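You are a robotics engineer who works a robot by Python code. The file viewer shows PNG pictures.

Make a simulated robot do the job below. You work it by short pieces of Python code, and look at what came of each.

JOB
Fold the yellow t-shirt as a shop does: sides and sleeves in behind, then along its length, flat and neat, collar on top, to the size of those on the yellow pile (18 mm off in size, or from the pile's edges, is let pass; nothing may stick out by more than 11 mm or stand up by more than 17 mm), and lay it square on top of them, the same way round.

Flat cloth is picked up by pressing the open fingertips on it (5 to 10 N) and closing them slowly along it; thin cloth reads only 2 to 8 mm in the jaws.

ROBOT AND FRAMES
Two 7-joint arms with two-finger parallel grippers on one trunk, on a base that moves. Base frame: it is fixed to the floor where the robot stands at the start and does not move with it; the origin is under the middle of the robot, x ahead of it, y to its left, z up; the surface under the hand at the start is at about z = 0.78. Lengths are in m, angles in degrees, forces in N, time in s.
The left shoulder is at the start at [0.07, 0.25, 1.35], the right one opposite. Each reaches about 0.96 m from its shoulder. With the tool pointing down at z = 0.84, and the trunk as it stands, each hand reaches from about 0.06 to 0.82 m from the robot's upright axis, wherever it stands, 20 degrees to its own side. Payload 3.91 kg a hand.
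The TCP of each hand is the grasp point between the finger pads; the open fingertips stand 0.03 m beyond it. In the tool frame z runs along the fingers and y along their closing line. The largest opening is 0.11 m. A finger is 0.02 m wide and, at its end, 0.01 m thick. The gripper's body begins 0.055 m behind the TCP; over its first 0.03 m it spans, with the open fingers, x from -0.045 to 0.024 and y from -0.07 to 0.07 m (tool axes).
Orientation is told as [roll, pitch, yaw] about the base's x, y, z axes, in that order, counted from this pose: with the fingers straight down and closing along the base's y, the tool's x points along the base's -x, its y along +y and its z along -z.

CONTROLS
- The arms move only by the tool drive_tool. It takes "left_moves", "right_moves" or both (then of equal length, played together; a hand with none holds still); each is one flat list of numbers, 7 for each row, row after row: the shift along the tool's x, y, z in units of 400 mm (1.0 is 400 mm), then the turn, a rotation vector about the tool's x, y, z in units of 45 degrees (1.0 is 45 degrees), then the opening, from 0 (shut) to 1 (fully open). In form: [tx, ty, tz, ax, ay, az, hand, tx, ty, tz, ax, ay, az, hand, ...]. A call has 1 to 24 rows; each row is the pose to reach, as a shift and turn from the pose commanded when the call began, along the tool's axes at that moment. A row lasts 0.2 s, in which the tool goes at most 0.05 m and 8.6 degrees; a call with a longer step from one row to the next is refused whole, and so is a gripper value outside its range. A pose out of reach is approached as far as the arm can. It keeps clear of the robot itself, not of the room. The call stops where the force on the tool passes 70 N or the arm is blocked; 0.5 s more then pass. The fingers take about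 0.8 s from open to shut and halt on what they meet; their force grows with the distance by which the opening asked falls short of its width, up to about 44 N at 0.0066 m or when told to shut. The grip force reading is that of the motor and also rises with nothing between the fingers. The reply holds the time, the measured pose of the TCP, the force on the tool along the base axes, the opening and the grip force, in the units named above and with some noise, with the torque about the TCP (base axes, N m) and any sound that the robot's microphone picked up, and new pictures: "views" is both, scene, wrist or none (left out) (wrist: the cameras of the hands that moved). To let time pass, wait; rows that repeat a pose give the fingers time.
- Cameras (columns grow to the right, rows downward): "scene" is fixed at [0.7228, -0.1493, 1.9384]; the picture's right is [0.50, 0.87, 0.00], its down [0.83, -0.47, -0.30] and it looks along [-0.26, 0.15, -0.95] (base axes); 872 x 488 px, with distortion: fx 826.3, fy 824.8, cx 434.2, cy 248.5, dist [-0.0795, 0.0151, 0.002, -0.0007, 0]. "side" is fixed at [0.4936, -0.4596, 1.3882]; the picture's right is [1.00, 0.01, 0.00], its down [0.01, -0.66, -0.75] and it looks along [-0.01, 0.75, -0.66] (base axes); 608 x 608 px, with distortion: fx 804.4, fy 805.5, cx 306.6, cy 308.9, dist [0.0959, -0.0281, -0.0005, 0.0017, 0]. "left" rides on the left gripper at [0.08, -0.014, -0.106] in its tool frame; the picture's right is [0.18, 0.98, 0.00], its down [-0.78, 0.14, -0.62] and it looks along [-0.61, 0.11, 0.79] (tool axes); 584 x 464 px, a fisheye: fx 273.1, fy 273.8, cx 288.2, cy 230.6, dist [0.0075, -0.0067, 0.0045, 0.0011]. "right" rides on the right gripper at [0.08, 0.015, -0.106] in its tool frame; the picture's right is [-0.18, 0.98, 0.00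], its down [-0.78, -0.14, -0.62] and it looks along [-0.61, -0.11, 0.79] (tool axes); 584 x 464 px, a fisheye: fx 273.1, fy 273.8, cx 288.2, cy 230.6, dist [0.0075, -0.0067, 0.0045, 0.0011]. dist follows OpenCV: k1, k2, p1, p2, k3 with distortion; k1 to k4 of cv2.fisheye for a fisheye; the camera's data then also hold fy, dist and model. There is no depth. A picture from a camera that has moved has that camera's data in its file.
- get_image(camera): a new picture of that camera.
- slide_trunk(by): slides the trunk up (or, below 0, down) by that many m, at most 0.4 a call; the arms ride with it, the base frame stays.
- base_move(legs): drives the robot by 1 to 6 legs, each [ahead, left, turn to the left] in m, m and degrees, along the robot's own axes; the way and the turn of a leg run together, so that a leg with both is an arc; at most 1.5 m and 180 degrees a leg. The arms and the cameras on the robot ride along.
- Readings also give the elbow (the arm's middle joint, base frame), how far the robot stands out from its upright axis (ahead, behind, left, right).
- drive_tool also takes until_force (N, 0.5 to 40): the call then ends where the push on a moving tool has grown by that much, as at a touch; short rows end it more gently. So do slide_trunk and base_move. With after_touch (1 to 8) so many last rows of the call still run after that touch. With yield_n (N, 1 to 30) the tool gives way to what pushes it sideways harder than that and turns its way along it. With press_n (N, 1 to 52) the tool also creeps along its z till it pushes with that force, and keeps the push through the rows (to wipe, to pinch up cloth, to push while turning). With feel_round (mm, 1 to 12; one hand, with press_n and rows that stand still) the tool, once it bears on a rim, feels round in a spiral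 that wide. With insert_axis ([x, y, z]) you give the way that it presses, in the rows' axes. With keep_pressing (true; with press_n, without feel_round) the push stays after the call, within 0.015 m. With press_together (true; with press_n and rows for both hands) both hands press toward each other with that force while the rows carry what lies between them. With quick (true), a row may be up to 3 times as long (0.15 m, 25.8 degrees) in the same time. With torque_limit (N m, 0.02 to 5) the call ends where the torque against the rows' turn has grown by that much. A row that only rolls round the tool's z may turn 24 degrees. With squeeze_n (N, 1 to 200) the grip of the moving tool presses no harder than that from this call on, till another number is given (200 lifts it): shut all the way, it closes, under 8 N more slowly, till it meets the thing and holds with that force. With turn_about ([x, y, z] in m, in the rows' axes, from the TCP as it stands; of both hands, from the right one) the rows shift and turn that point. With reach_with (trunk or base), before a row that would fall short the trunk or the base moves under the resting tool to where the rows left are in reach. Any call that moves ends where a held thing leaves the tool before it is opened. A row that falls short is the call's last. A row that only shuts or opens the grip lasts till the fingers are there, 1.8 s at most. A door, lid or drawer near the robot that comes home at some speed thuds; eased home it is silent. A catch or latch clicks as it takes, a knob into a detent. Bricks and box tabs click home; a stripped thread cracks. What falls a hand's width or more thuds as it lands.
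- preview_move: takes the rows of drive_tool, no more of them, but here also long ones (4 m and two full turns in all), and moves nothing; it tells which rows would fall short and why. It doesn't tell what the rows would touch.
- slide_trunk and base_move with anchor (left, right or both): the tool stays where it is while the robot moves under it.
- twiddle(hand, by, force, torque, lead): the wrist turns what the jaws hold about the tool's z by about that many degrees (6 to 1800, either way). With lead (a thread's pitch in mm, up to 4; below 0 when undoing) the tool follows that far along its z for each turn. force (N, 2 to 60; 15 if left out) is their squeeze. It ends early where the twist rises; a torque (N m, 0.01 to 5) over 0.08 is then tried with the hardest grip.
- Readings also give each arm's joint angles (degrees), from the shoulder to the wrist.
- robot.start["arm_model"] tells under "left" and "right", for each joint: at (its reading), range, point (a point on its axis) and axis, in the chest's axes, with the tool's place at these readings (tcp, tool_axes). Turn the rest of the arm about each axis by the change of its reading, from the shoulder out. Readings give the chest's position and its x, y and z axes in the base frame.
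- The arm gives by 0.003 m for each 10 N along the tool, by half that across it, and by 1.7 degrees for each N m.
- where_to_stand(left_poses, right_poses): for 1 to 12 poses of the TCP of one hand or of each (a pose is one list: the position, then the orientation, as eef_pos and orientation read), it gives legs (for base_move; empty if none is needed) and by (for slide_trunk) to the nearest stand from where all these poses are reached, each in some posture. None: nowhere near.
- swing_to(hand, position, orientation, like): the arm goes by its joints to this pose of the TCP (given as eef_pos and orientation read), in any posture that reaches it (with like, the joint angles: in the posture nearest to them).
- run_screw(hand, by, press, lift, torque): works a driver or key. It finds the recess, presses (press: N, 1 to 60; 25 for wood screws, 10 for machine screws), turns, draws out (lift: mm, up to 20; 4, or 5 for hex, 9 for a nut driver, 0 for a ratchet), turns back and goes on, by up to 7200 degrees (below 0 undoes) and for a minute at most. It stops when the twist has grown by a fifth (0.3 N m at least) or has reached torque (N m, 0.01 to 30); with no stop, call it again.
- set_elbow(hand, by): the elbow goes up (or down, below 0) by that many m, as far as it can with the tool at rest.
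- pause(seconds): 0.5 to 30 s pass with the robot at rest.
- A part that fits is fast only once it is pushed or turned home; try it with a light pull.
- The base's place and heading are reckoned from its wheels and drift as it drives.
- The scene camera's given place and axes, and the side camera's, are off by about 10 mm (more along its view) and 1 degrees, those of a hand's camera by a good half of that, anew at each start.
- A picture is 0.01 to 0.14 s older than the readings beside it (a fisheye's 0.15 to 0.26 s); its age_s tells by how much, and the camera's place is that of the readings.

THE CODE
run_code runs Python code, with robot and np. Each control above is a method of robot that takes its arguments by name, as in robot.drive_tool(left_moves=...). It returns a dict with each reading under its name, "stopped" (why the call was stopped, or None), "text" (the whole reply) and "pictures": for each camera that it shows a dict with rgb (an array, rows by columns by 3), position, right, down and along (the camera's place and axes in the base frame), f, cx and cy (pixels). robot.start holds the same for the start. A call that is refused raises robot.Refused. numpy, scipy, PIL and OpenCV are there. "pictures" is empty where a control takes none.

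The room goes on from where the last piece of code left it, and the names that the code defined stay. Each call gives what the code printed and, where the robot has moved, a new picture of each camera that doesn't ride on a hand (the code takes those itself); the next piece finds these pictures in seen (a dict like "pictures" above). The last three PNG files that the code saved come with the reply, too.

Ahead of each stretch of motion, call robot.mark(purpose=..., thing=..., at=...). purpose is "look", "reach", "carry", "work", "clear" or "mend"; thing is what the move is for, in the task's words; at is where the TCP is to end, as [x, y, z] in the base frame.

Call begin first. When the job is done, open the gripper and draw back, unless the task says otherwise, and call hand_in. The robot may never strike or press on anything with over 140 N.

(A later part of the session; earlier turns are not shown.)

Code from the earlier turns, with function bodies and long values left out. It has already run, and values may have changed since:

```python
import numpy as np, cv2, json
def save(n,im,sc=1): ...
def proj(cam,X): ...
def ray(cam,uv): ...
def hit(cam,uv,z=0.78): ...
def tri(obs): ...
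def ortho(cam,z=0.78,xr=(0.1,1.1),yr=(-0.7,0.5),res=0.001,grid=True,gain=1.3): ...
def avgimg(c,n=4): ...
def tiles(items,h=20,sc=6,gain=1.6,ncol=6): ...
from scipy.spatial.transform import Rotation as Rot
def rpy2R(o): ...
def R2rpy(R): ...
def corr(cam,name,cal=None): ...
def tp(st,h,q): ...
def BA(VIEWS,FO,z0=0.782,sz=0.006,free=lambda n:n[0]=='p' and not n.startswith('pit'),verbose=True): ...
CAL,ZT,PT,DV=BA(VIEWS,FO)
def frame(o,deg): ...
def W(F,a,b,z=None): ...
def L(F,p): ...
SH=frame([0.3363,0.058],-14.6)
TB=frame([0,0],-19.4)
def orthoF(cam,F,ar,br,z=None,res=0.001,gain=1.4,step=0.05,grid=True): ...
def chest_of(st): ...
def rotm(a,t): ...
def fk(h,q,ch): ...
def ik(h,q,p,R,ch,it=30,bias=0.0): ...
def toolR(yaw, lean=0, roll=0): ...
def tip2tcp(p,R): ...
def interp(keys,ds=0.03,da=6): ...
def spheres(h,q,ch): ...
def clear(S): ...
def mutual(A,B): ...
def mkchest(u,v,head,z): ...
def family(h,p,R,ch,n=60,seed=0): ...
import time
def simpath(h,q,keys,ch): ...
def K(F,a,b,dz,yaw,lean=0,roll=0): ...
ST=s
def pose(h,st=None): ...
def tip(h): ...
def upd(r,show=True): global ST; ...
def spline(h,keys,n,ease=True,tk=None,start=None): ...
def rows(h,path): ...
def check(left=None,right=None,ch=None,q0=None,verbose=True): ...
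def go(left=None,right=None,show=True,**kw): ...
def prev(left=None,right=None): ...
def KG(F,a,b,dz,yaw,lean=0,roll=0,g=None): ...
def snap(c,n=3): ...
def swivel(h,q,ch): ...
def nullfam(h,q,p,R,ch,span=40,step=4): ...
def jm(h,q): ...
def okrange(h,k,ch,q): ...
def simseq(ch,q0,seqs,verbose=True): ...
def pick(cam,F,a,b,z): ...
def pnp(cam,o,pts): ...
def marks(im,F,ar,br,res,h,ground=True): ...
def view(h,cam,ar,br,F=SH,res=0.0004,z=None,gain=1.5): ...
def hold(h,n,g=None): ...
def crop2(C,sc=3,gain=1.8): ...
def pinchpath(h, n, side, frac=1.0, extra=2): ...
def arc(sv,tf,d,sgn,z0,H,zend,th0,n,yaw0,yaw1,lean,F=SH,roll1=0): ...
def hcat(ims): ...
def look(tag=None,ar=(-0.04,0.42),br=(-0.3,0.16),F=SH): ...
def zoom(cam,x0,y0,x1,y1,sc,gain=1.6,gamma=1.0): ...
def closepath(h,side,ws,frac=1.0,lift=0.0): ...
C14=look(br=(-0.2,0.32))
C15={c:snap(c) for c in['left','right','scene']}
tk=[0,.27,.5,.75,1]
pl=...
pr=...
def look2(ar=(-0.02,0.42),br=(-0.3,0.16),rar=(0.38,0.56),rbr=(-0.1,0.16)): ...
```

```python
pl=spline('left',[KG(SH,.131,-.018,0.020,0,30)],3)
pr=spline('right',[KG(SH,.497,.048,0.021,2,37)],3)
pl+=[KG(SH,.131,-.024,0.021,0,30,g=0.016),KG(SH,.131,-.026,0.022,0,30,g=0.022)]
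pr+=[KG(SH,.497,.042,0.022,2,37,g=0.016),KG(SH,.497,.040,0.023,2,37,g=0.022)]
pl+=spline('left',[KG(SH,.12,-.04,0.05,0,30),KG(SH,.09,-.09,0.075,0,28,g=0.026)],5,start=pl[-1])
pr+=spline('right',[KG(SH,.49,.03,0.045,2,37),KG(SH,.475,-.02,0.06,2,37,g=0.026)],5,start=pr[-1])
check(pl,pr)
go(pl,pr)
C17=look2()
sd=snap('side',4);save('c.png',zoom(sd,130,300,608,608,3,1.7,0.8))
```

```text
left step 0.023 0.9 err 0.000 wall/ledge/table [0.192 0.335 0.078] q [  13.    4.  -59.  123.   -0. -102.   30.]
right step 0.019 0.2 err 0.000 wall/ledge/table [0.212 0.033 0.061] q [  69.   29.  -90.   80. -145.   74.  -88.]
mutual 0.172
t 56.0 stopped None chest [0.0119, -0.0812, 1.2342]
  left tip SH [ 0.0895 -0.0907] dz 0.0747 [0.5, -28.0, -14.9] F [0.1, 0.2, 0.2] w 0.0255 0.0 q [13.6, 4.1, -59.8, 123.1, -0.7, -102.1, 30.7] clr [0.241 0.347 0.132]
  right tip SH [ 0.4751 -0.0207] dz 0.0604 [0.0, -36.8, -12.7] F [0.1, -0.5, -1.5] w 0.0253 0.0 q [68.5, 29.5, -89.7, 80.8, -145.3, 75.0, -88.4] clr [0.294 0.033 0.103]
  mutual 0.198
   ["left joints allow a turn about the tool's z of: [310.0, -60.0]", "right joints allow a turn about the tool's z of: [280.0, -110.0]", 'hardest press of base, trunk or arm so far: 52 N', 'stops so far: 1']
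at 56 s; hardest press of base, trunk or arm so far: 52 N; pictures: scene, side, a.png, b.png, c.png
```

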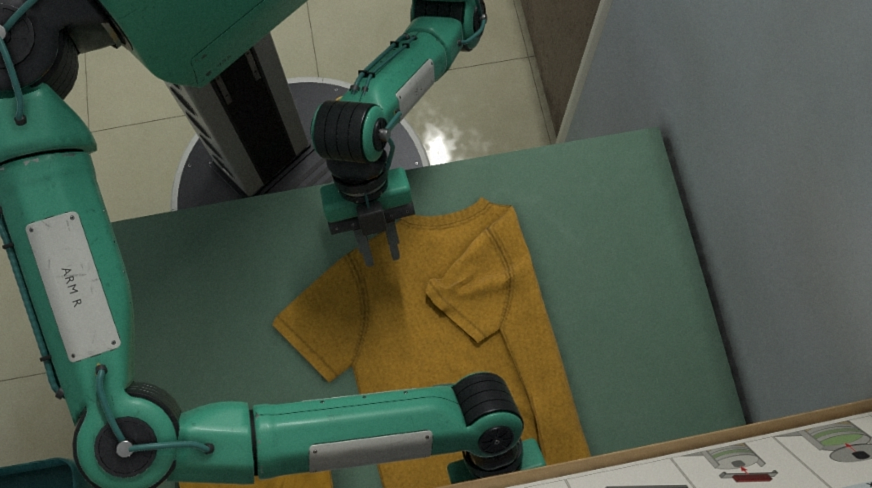

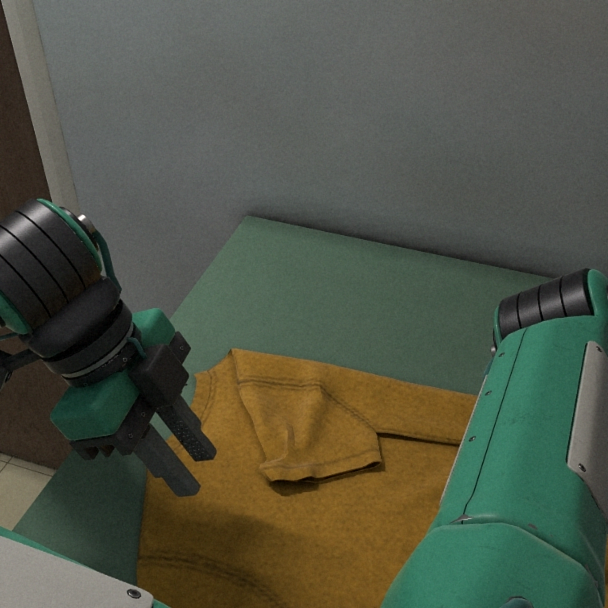

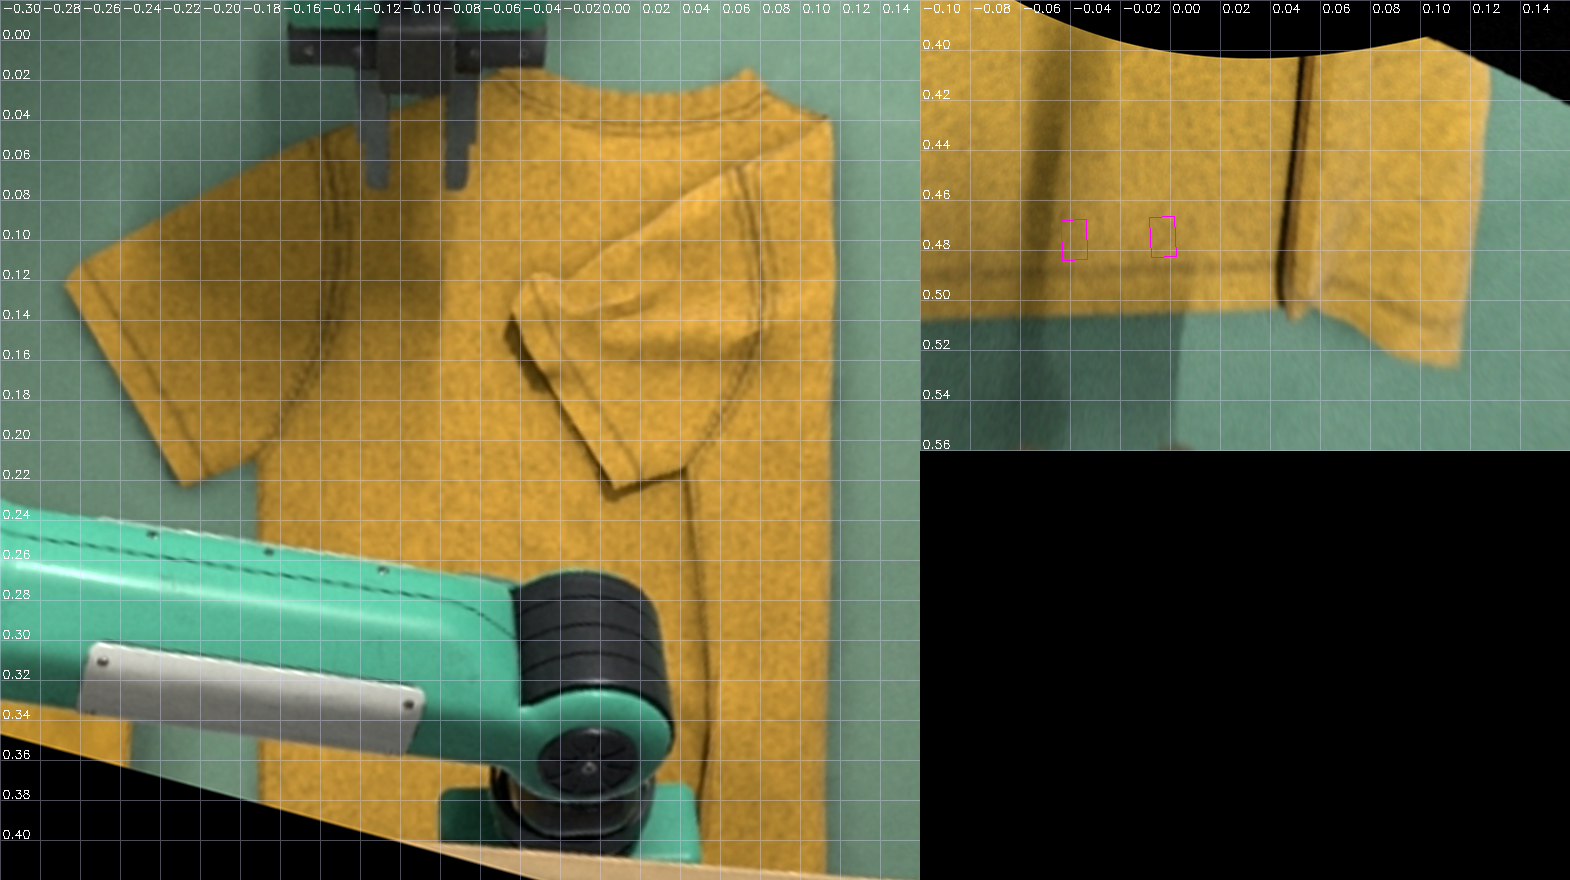

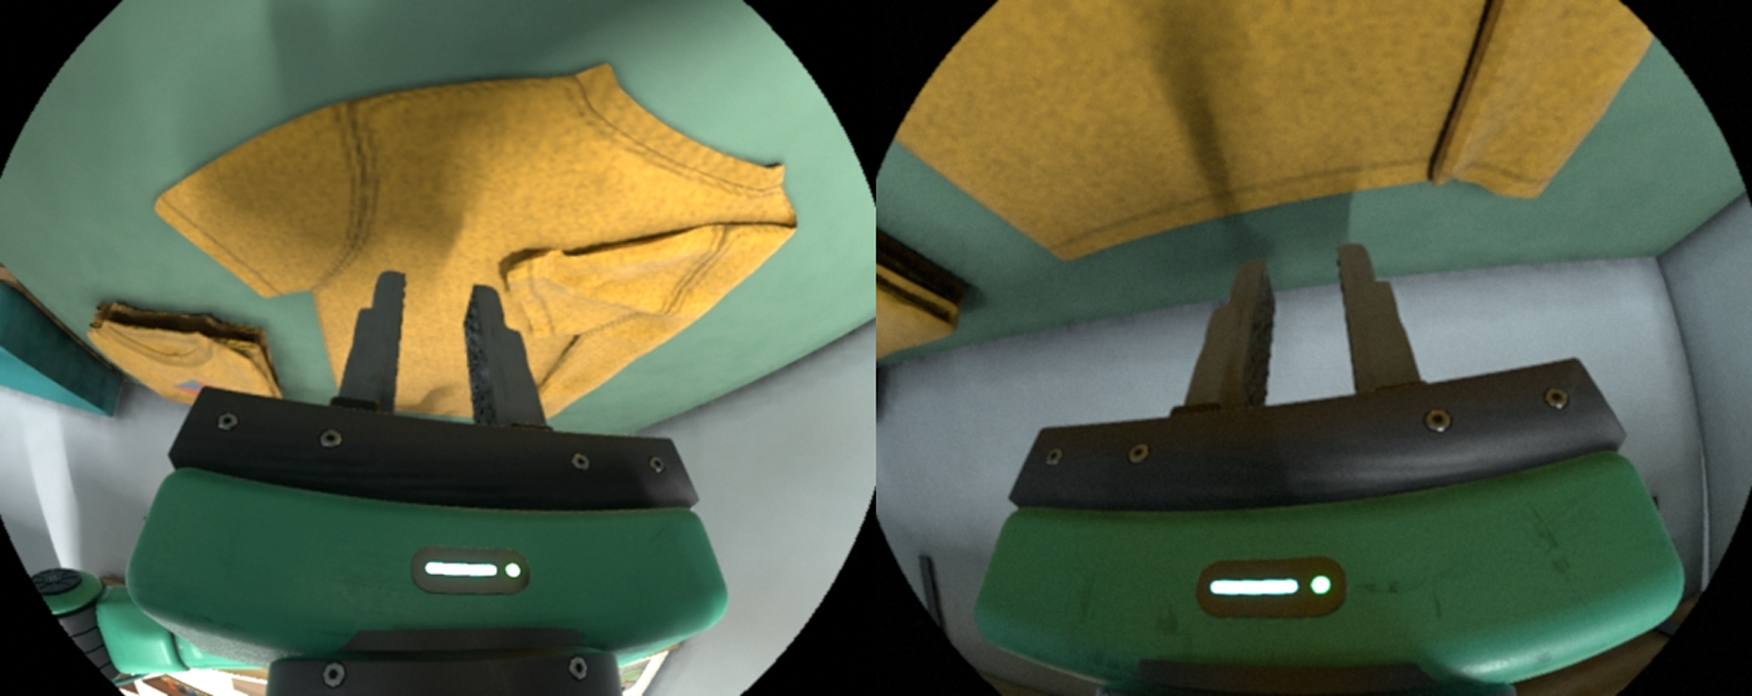

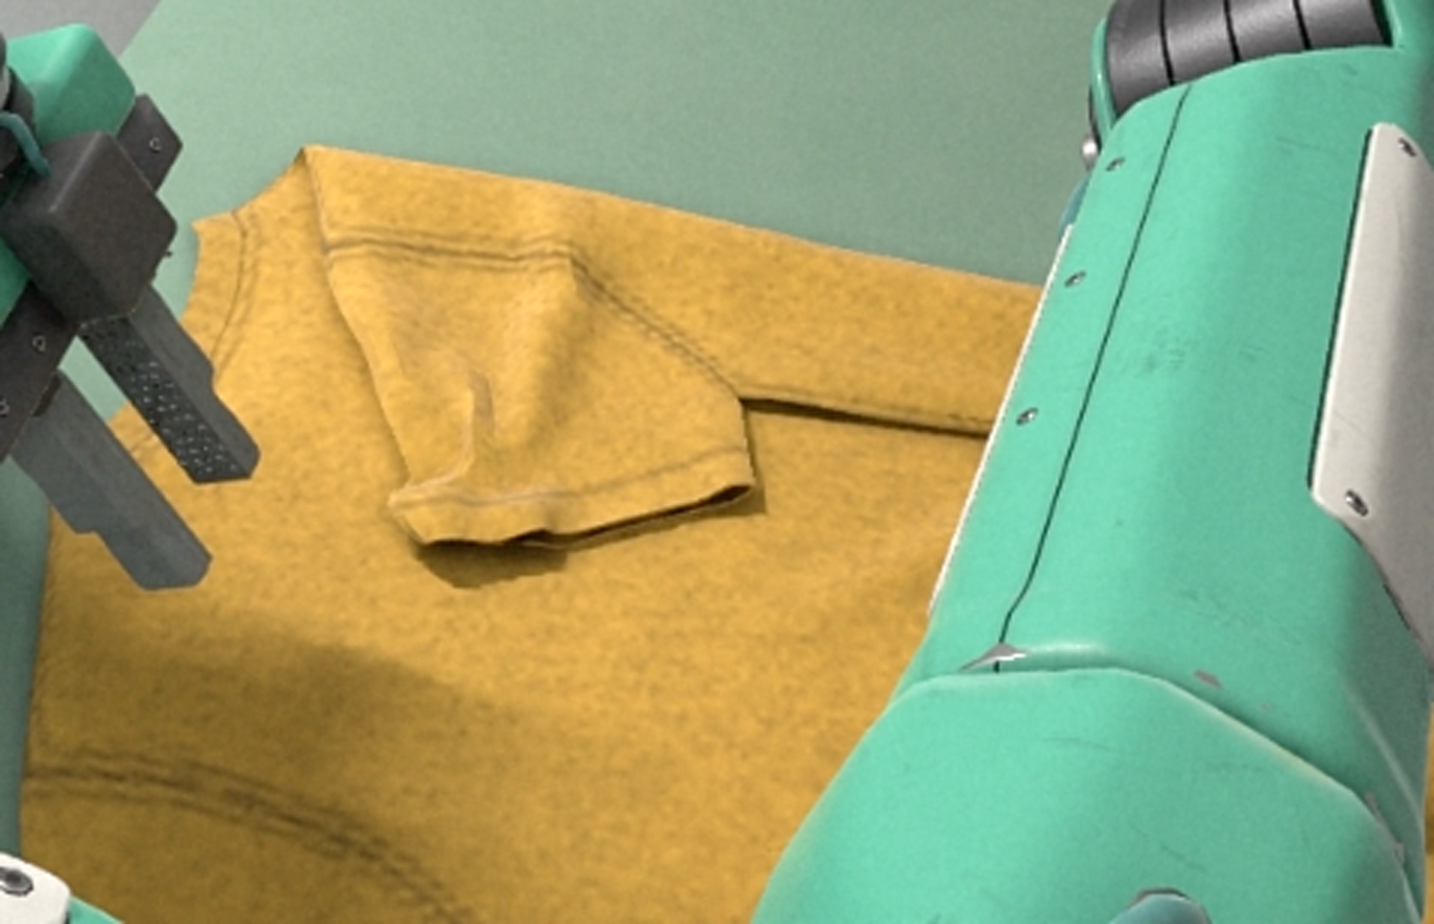

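```python
def turned(dh,dz=0,du=0,dv=0):
    c,Rc=chest_of(ST);b=np.array([*ST['robot x, y, heading'][:2],0]);Rz=Rot.from_euler('z',dh,degrees=True).as_matrix()
    return b+Rz@(c-b)+np.array([0,0,dz])+np.append(du*TB['e1']+dv*TB['e2'],0),Rz@Rc
q0={h:ST[h+'_joint angles'] for h in('left','right')}
for dh,dz,ll in [(-13,0,20),(-13,0.05,15),(-16,0.05,15)]:
    ch=turned(dh,dz);print(dh,dz,[(np.round(L(SH,fk(h,q0[h],ch)[0]),3),np.round(clear(spheres(h,q0[h],ch)),3)) for h in q0])
    q=simseq(ch,q0,[dict(left=[K(SH,.125,-.245,0.01,0,ll)],right=[K(SH,.5,-.15,0.012,0,35)]),
      dict(left=[K(SH,.125,-.09,0.13,0,30),K(SH,.125,.05,0.02,0,25)],right=[K(SH,.5,-.09,0.06,0,37),K(SH,.5,-.03,0.02,0,35)]),
      dict(left=[K(SH,.3,.09,0.06,0,30),K(SH,.5,.09,0.012,0,35)],right=[K(SH,.5,-.06,0.012,0,35)]),
      dict(left=[K(SH,.42,.09,0.09,0,38),K(SH,.27,.09,0.15,0,35),K(SH,.04,.09,0.03,0,25)],right=[K(SH,.42,-.06,0.09,0,38),K(SH,.27,-.06,0.15,0,35),K(SH,.04,-.06,0.03,0,25)])])
    print('    ',{h:np.round(q[h]) for h in q})
```

```text
-13 0 [(array([ 0.091, -0.176]), array([0.247, 0.321, 0.096])), (array([ 0.479, -0.194]), array([0.453, 0.032, 0.103]))]
    l err 0.000 jm  13 el 104 clr [0.249 0.303 0.072] sw   8 | r err 0.000 jm  19 el  72 clr [0.416 0.033 0.058] sw  87 | mut 0.142
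    l err 0.000 jm   4 el 106 clr [0.138 0.294 0.075] sw  29 | r err 0.000 jm  20 el  54 clr [0.296 0.038 0.061] sw  83 | mut 0.143
    l err 0.000 jm  22 el  48 clr [0.134 0.083 0.058] sw  26 | r err 0.000 jm  21 el  54 clr [0.297 0.065 0.058] sw  84 | mut -0.000
    l err 0.000 jm   9 el  52 clr [0.108 0.075 0.066] sw  37 | r err 0.000 jm   4 el  62 clr [0.327 0.063 0.066] sw  65 | mut -0.000
     {'left': array([ -6.,  33., -26., 134.,  17., -87.,  24.]), 'right': array([  53.,    6., -100.,  115., -149.,  109.,  -55.])}
-13 0.05 [(array([ 0.091, -0.176]), array([0.247, 0.304, 0.124])), (array([ 0.479, -0.194]), array([ 0.453, -0.007,  0.153]))]
    l err 0.000 jm  13 el  97 clr [0.249 0.284 0.079] sw   7 | r err 0.000 jm  17 el  66 clr [ 0.416 -0.006  0.058] sw  87 | mut 0.127
    l err 0.000 jm  12 el  99 clr [0.122 0.286 0.084] sw  34 | r err 0.000 jm  17 el  46 clr [0.296 0.035 0.061] sw  83 | mut 0.131
    l err 0.000 jm  22 el  39 clr [0.12  0.083 0.058] sw  29 | r err 0.000 jm  19 el  46 clr [0.297 0.062 0.058] sw  84 | mut -0.000
    l err 0.000 jm  15 el  44 clr [0.086 0.075 0.066] sw  43 | r err 0.000 jm   8 el  55 clr [0.327 0.061 0.066] sw  63 | mut -0.000
     {'left': array([ -6.,  37., -33., 128.,  15., -78.,  29.]), 'right': array([  49.,    6., -102.,  110., -155.,  104.,  -57.])}
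-16 0.05 [(array([ 0.092, -0.196]), array([0.251, 0.299, 0.112])), (array([ 0.479, -0.234]), array([ 0.491, -0.01 ,  0.153]))]
    l err 0.000 jm  13 el  99 clr [0.252 0.284 0.079] sw   7 | r err 0.000 jm  18 el  62 clr [ 0.416 -0.008  0.058] sw  86 | mut 0.119
    l err 0.000 jm  12 el 101 clr [0.112 0.286 0.084] sw  36 | r err 0.000 jm  18 el  40 clr [0.296 0.037 0.061] sw  82 | mut 0.123
    l err 0.000 jm  25 el  45 clr [0.11  0.083 0.058] sw  30 | r err 0.000 jm  19 el  40 clr [0.297 0.065 0.058] sw  83 | mut -0.000
    l err 0.000 jm  13 el  49 clr [0.075 0.075 0.066] sw  46 | r err 0.000 jm  10 el  50 clr [0.327 0.064 0.066] sw  63 | mut -0.000
     {'left': array([ -9.,  39., -30., 130.,  15., -77.,  31.]), 'right': array([  49.,    4., -103.,  108., -154.,  103.,  -59.])}
at 56 s; hardest press of base, trunk or arm so far: 52 N; pictures: none, as the robot has not moved
```

```python
robot.mark(purpose='reach',thing='right sleeve and right hem corner of the yellow t-shirt',at=list(map(float,K(SH,.125,-.245,0.01,0,20)[0])))
upd(robot.base_move(legs=[[0,0,-13]]))
pl=spline('left',[KG(SH,.12,-.245,0.03,0,20,g=0.024)],5)
pr=spline('right',[KG(SH,.495,-.148,0.033,0,35,g=0.025)],5)
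check(pl,pr)
go(pl,pr)
time.sleep(0.4)
C18={c:snap(c) for c in['left','right','scene']}
save('a.png',hcat([view('left',C18['left'],(0.04,0.24),(-0.32,-0.14),z=ZT+0.003,res=0.00025,gain=1.5),view('right',C18['right'],(0.4,0.56),(-0.22,-0.04),z=ZT+0.004,res=0.00025,gain=2)]))
save('b.png',np.clip(np.hstack([C18['left']['rgb'],C18['right']['rgb']])*1.6,0,255).astype(np.uint8),1.5)
```

```text
t 57.3 stopped None chest [0.0121, -0.0812, 1.2342]
  left tip SH [ 0.1086 -0.1764] dz 0.0748 [0.4, -28.0, -27.9] F [-0.1, 0.3, -0.2] w 0.0255 0.1 q [13.6, 4.1, -59.7, 123.1, -0.7, -102.1, 30.6] clr [0.246 0.321 0.095]
  right tip SH [ 0.4997 -0.195 ] dz 0.0598 [-0.1, -36.8, -25.6] F [-0.1, 0.1, -1.8] w 0.0253 0.0 q [68.4, 29.5, -89.7, 80.9, -145.3, 74.9, -88.3] clr [0.451 0.033 0.103]
  mutual 0.197
   ['hardest press of base, trunk or arm so far: 52 N', 'stops so far: 1']
left step 0.021 3.9 err 0.000 wall/ledge/table [0.258 0.303 0.077] q [  12.   -8.  -61.  106.   -8. -104.   42.]
right step 0.013 2.8 err 0.000 wall/ledge/table [0.414 0.034 0.079] q [  67.   25.  -91.   75. -144.   66.  -97.]
mutual 0.139
t 58.9 stopped None chest [0.0119, -0.0822, 1.234]
  left tip SH [ 0.1205 -0.2452] dz 0.0305 [0.1, -20.1, -14.6] F [0.2, 0.4, -0.1] w 0.0255 0.1 q [11.5, -8.3, -61.4, 106.7, -8.3, -104.7, 41.5] clr [0.298 0.306 0.078]
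  right tip SH [ 0.4951 -0.1478] dz 0.0330 [0.3, -34.9, -14.8] F [-0.1, -0.1, -1.1] w 0.0253 0.0 q [67.6, 25.8, -91.2, 76.6, -143.7, 66.7, -96.6] clr [0.416 0.048 0.081]
  mutual 0.139
   ["left joints allow a turn about the tool's z of: [300.0, 0.0]", "right joints allow a turn about the tool's z of: [290.0, -100.0]", 'hardest press of base, trunk or arm so far: 52 N', 'stops so far: 1']
at 59 s; hardest press of base, trunk or arm so far: 52 N; pictures: scene, side, a.png, b.png
```

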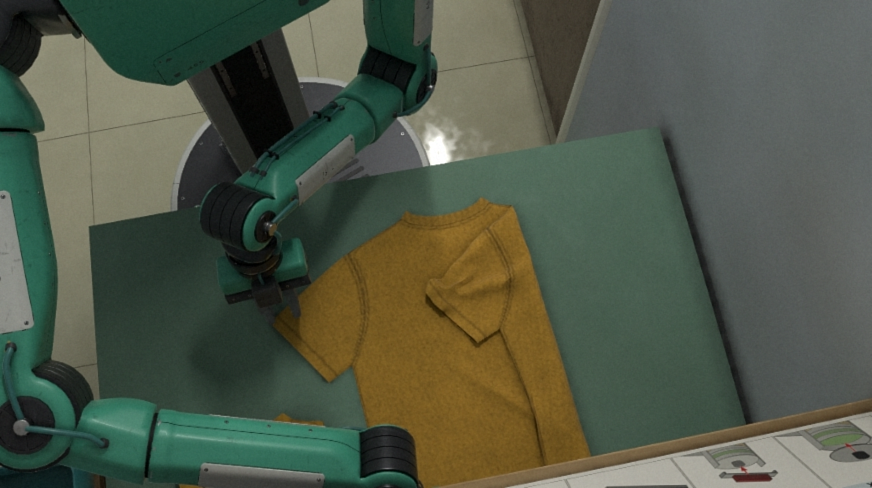

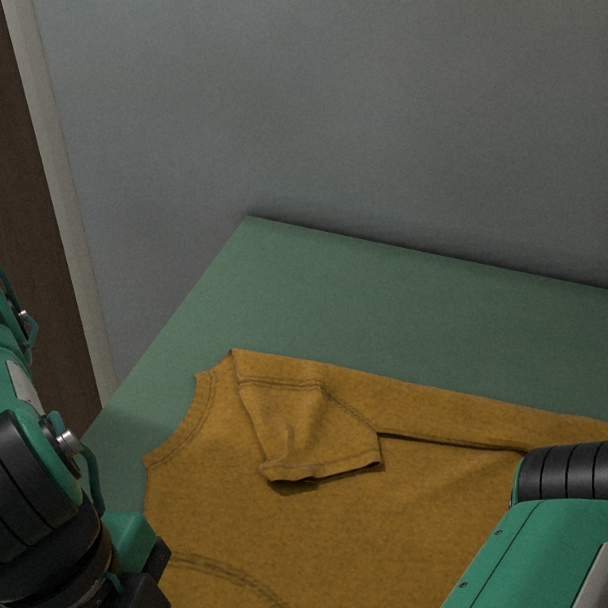

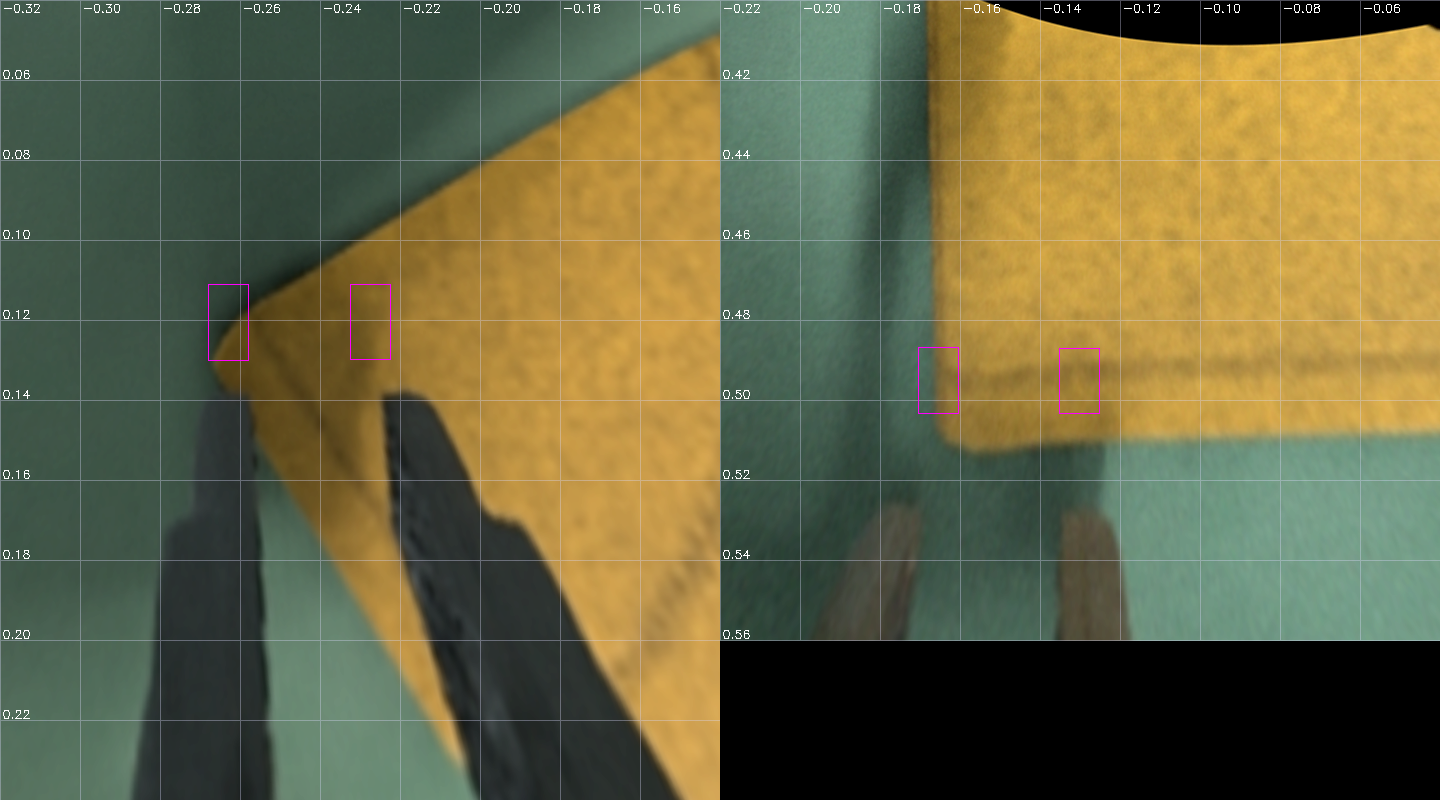

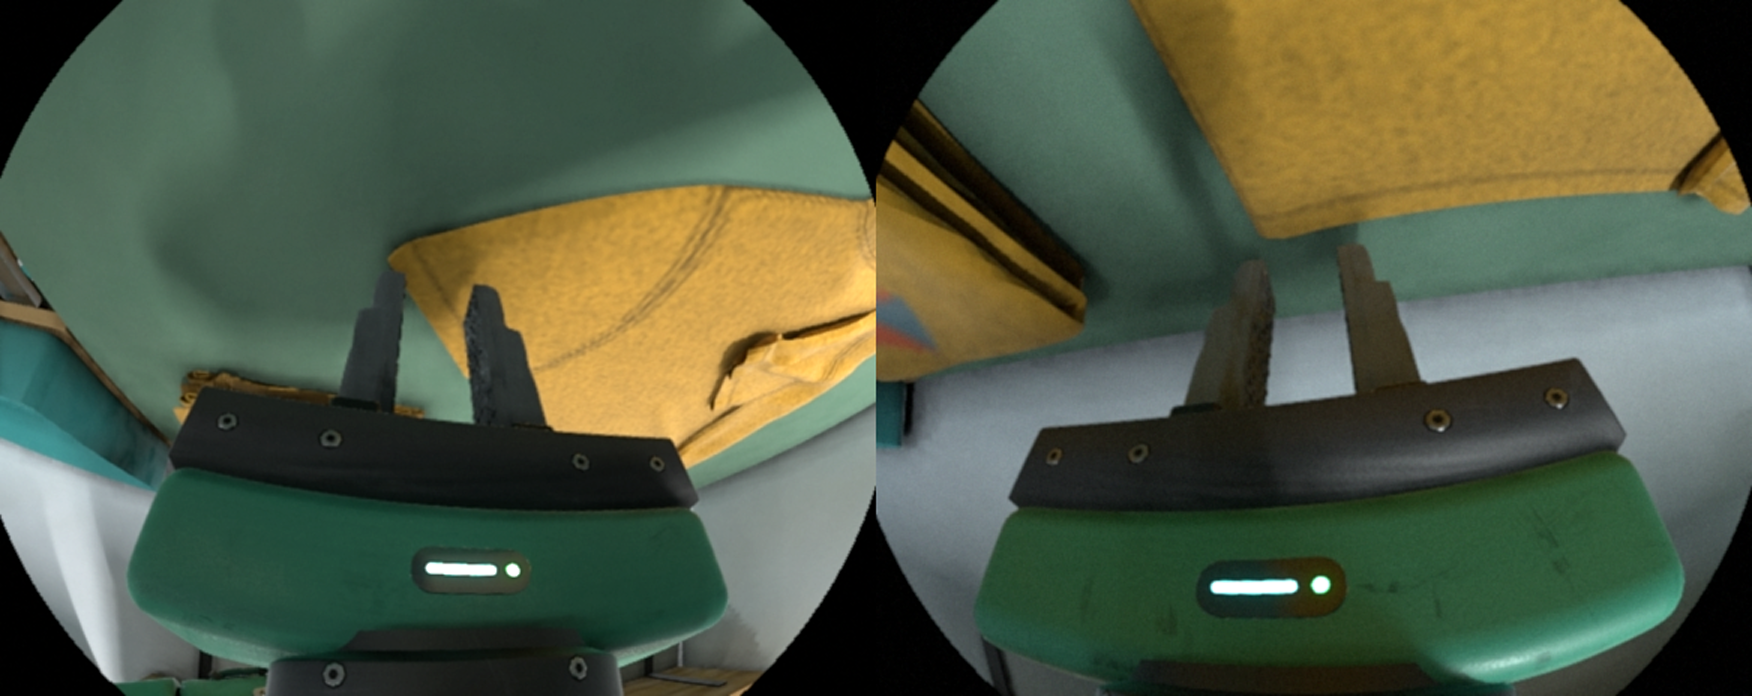

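```python
pl=spline('left',[KG(SH,.131,-.248,0.0105,0,20,g=0.0255)],3)
pr=spline('right',[KG(SH,.500,-.149,0.0135,0,35,g=0.0253)],3)
go(pl,pr,show=False)
go(hold('left',4),hold('right',4),press_n=6)
C19={c:snap(c,2) for c in['left','right']}
go(closepath('left',1,[0.019,0.0125,0,0],1.0),closepath('right',1,[0.019,0.0125,0,0],1.0),press_n=6)
gl=L(SH,tip('left'));gr=L(SH,tip('right'));print(gl,gr)
C20={c:snap(c,2) for c in['left','right']}
robot.mark(purpose='work',thing='fold the right side and sleeve in',at=list(map(float,K(SH,.13,0.05,0.025,0,25)[0])))
go(spline('left',[KG(SH,gl[0],gl[1]+0.018,0.045,0,23,g=0)],4),spline('right',[KG(SH,gr[0],gr[1]+0.008,0.03,0,36,g=0)],4))
time.sleep(0.3)
C21={c:snap(c,3) for c in['left','right']}
save('a.png',np.vstack([crop2(C19,2,1.6),crop2(C20,2,1.6)]))
save('b.png',crop2(C21,3,1.6))
```

```text
t 60.9 stopped None chest [0.0104, -0.082, 1.2343]
  left tip SH [ 0.1306 -0.2483] dz 0.0097 [0.2, -20.2, -14.7] F [-0.7, 2.2, 4.8] w 0.0255 0.1 q [11.6, -8.3, -61.0, 102.9, -8.1, -101.0, 41.6] clr [0.298 0.301 0.073]
  right tip SH [ 0.5026 -0.1493] dz 0.0105 [-0.4, -35.2, -14.4] F [-3.6, -0.9, 4.7] w 0.0251 0.0 q [66.3, 24.2, -91.9, 72.3, -144.6, 64.0, -97.1] clr [0.415 0.058 0.059]
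  mutual 0.138
   ['left_mean force: [-0.5, 1.58, 3.59]', 'right_mean force: [-1.45, -0.52, 1.28]', "left joints allow a turn about the tool's z of: [290.0, 0.0]", "right joints allow a turn about the tool's z of: [290.0, -100.0]", 'hardest press of base, trunk or arm so far: 52 N', 'stops so far: 1']
t 61.9 stopped None chest [0.0102, -0.0826, 1.2341]
  left tip SH [ 0.1309 -0.2393] dz 0.0097 [-0.2, -20.3, -14.7] F [-0.7, -3.1, 5.8] w 0.002 0.7 q [11.4, -7.1, -60.3, 104.2, -7.4, -100.7, 41.0] clr [0.299 0.303 0.073]
  right tip SH [ 0.5041 -0.1409] dz 0.0107 [-0.4, -35.3, -14.6] F [-2.5, -3.9, 6.4] w 0.0024 5.9 q [66.4, 22.9, -91.9, 70.8, -144.6, 64.1, -97.1] clr [0.408 0.059 0.058]
  mutual 0.142
   ["left joints allow a turn about the tool's z of: [290.0, -10.0]", "right joints allow a turn about the tool's z of: [290.0, -100.0]", 'hardest press of base, trunk or arm so far: 52 N', 'stops so far: 1']
[ 0.13088159 -0.23927764] [ 0.50413018 -0.14094793]
t 63.2 stopped None chest [0.012, -0.0821, 1.234]
  left tip SH [ 0.1312 -0.2192] dz 0.0427 [0.1, -22.6, -14.4] F [0.0, -0.1, -0.4] w 0.0 33.9 q [12.2, -6.0, -59.6, 110.0, -8.2, -104.3, 39.9] clr [0.298 0.304 0.079]
  right tip SH [ 0.5038 -0.1309] dz 0.0266 [0.1, -35.6, -14.7] F [0.0, -0.4, -1.9] w 0.0022 5.4 q [67.6, 22.8, -91.6, 72.3, -144.2, 65.5, -96.7] clr [0.399 0.05  0.073]
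  mutual 0.144
   ["left joints allow a turn about the tool's z of: [300.0, -10.0]", "right joints allow a turn about the tool's z of: [290.0, -100.0]", 'hardest press of base, trunk or arm so far: 52 N', 'stops so far: 1']
at 63 s; hardest press of base, trunk or arm so far: 52 N; pictures: scene, side, a.png, b.png
```

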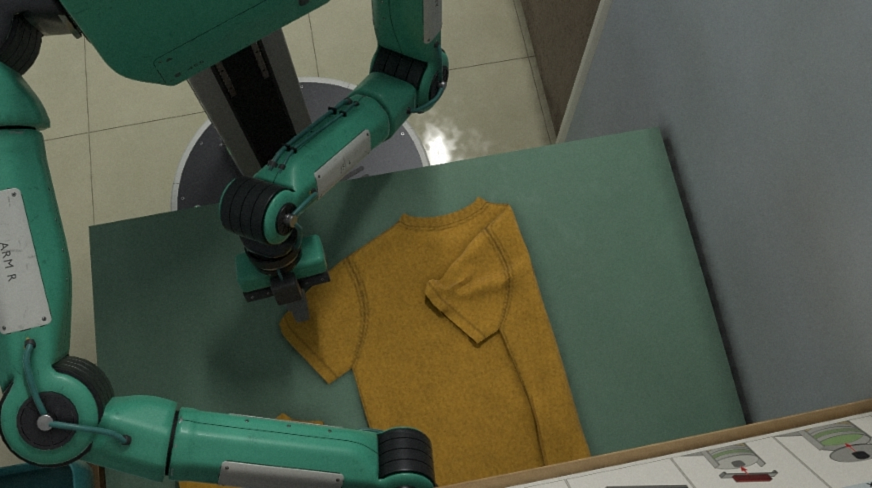

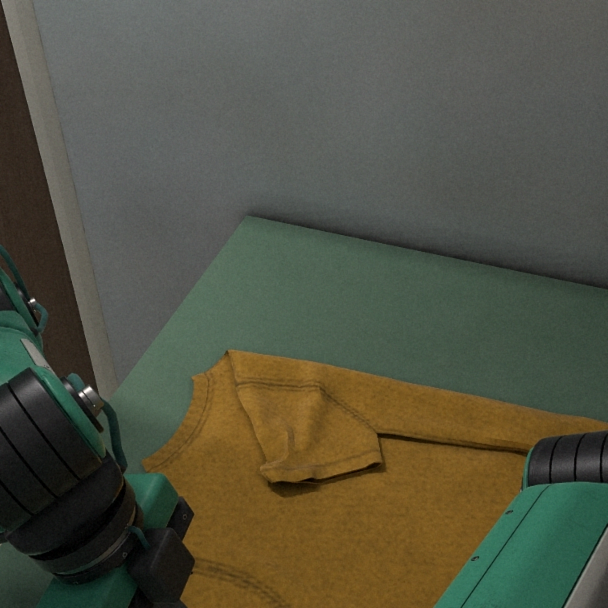

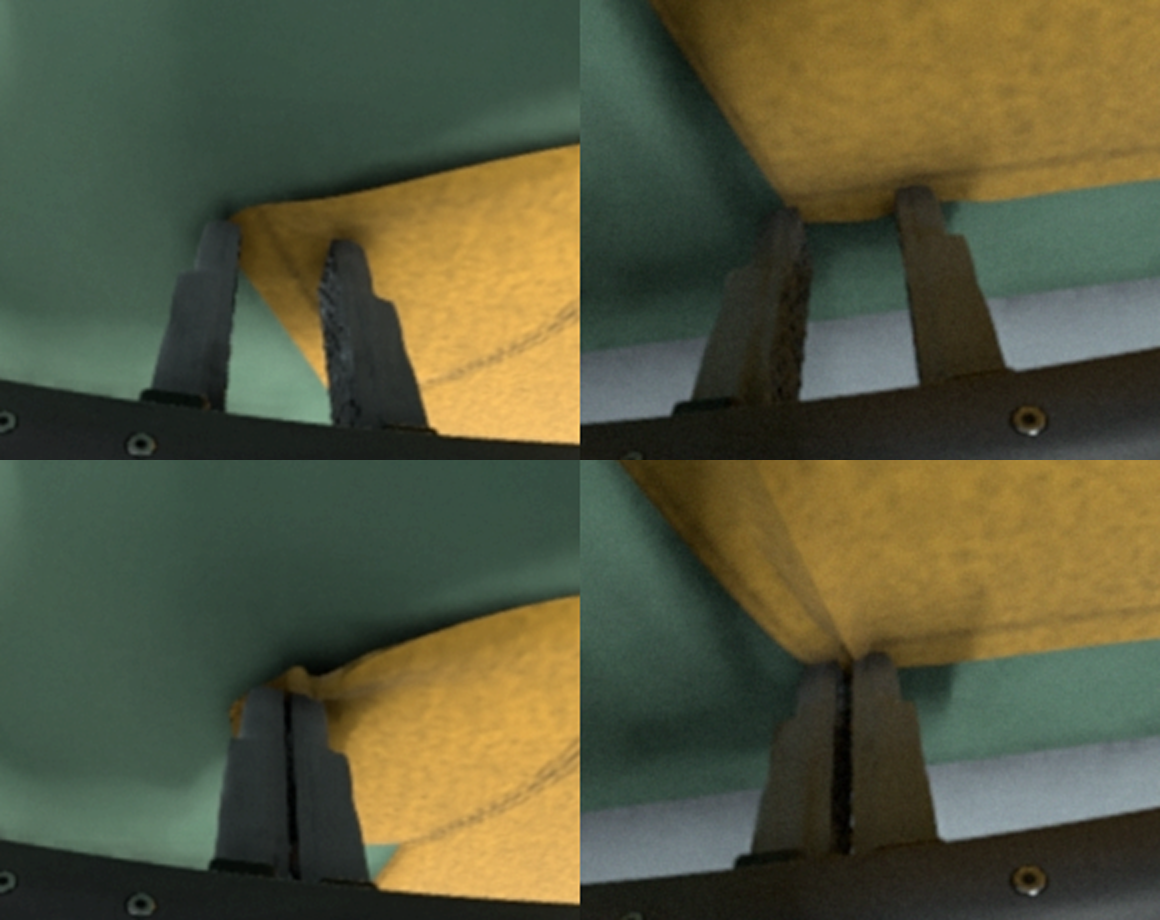

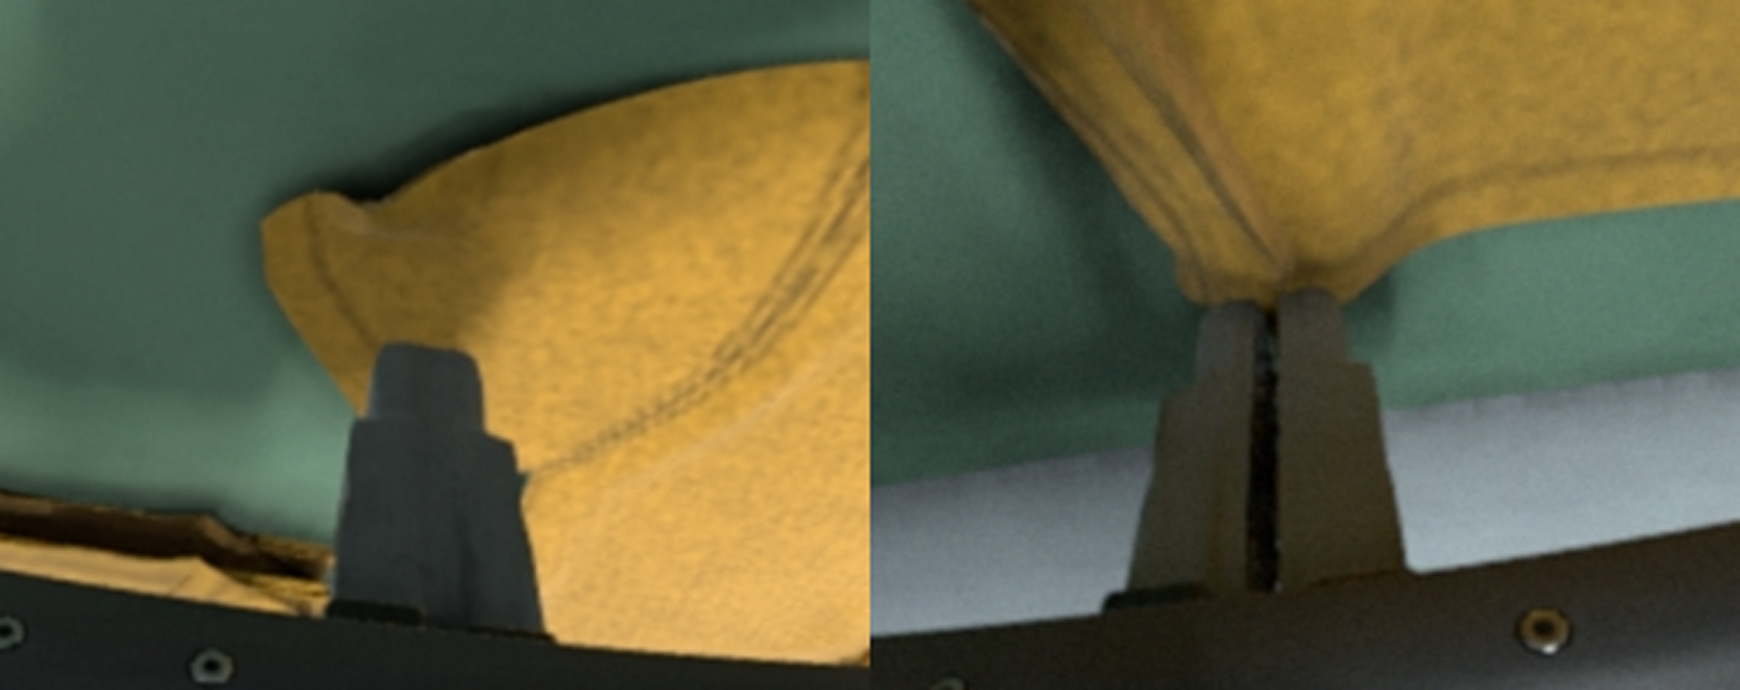

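```python
sc=snap('scene',5)
save('a.png',hcat([view('left',C21['left'],(0.04,0.24),(-0.32,-0.14),z=ZT+0.006,res=0.00025,gain=1.5),orthoF(sc,SH,(0.04,0.24),(-0.32,-0.14),z=ZT+0.006,res=0.00025,step=0.02,gain=2)]))
```

```text
at 63 s; hardest press of base, trunk or arm so far: 52 N; pictures: a.png
```

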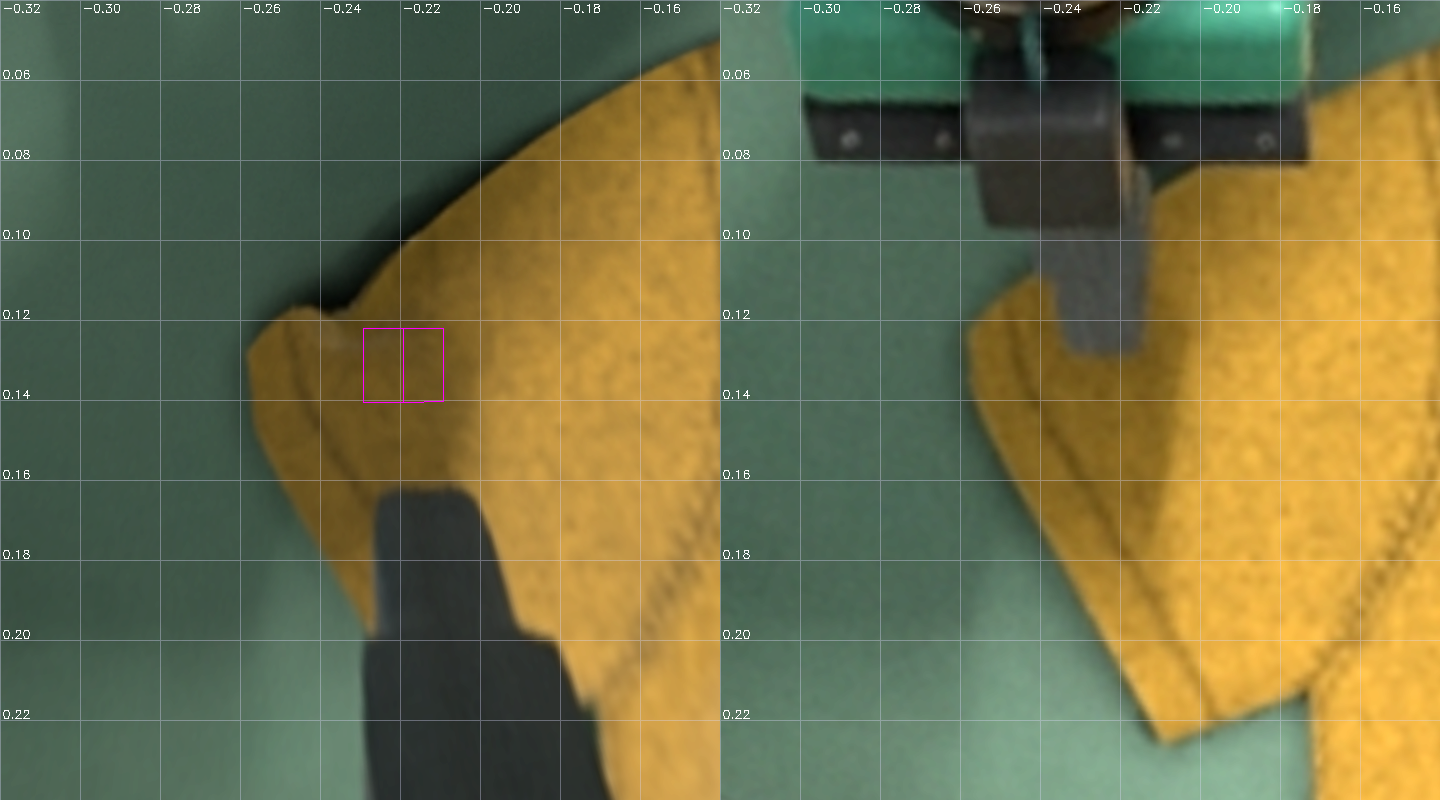

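```python
robot.mark(purpose='mend',thing='pinch the right sleeve tip again',at=list(map(float,K(SH,.125,-.245,0.008,0,14)[0])))
pl=spline('left',[KG(SH,.125,-.243,0.025,0,16,2.5,g=0.036),KG(SH,.125,-.245,0.009,0,14,2.5,g=0.036)],5)
check(pl,None)
go(pl,None,show=False)
go(hold('left',4),None,press_n=6)
time.sleep(0.3);a=snap('left',2)
go(closepath('left',1,[0.032,0.028,0.024,0.020,0.016,0.012,0.012,0,0,0],1.05),None,press_n=6)
time.sleep(0.3);b=snap('left',2)
save('a.png',crop2({'a':a,'b':b},3,1.6))
```

```text
left step 0.010 2.4 err 0.000 wall/ledge/table [0.298 0.28  0.07 ] q [  13.  -11.  -59.  100.   -6. -107.   40.]
mutual 0.120
t 66.9 stopped None chest [0.0122, -0.0817, 1.234]
  left tip SH [ 0.1259 -0.2453] dz 0.0071 [2.2, -14.2, -15.4] F [-0.6, 0.5, 6.6] w 0.035 0.0 q [54.2, -1.1, -96.4, 100.6, 39.3, -92.6, 84.5] clr [0.198 0.283 0.077]
  right tip SH [ 0.5038 -0.1308] dz 0.0265 [0.1, -35.7, -14.7] F [-0.2, -0.4, -1.5] w 0.0022 5.2 q [67.6, 22.8, -91.6, 72.4, -144.3, 65.5, -96.7] clr [0.398 0.05  0.073]
  mutual 0.125
   ['left_mean force: [-0.29, 0.5, 4.19]', 'right_mean force: [-0.03, -0.33, -1.64]', "left joints allow a turn about the tool's z of: [280.0, -120.0]", 'hardest press of base, trunk or arm so far: 52 N', 'stops so far: 1']
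t 69.1 stopped None chest [0.0123, -0.0822, 1.2339]
  left tip SH [ 0.1262 -0.2298] dz 0.0077 [2.2, -14.1, -15.1] F [0.2, -3.2, 5.4] w 0.0033 6.9 q [54.3, 1.1, -96.1, 102.4, 39.3, -92.5, 84.1] clr [0.184 0.285 0.077]
  right tip SH [ 0.5039 -0.1311] dz 0.0266 [0.2, -35.7, -14.7] F [-0.1, -0.6, -1.4] w 0.0022 5.4 q [67.6, 22.8, -91.6, 72.4, -144.3, 65.6, -96.7] clr [0.398 0.05  0.073]
  mutual 0.133
   ['left_mean force: [-0.5, -2.87, 5.07]', 'right_mean force: [-0.15, -0.27, -1.69]', "left joints allow a turn about the tool's z of: [290.0, -130.0]", 'hardest press of base, trunk or arm so far: 52 N', 'stops so far: 1']
at 69 s; hardest press of base, trunk or arm so far: 52 N; pictures: scene, side, a.png
```

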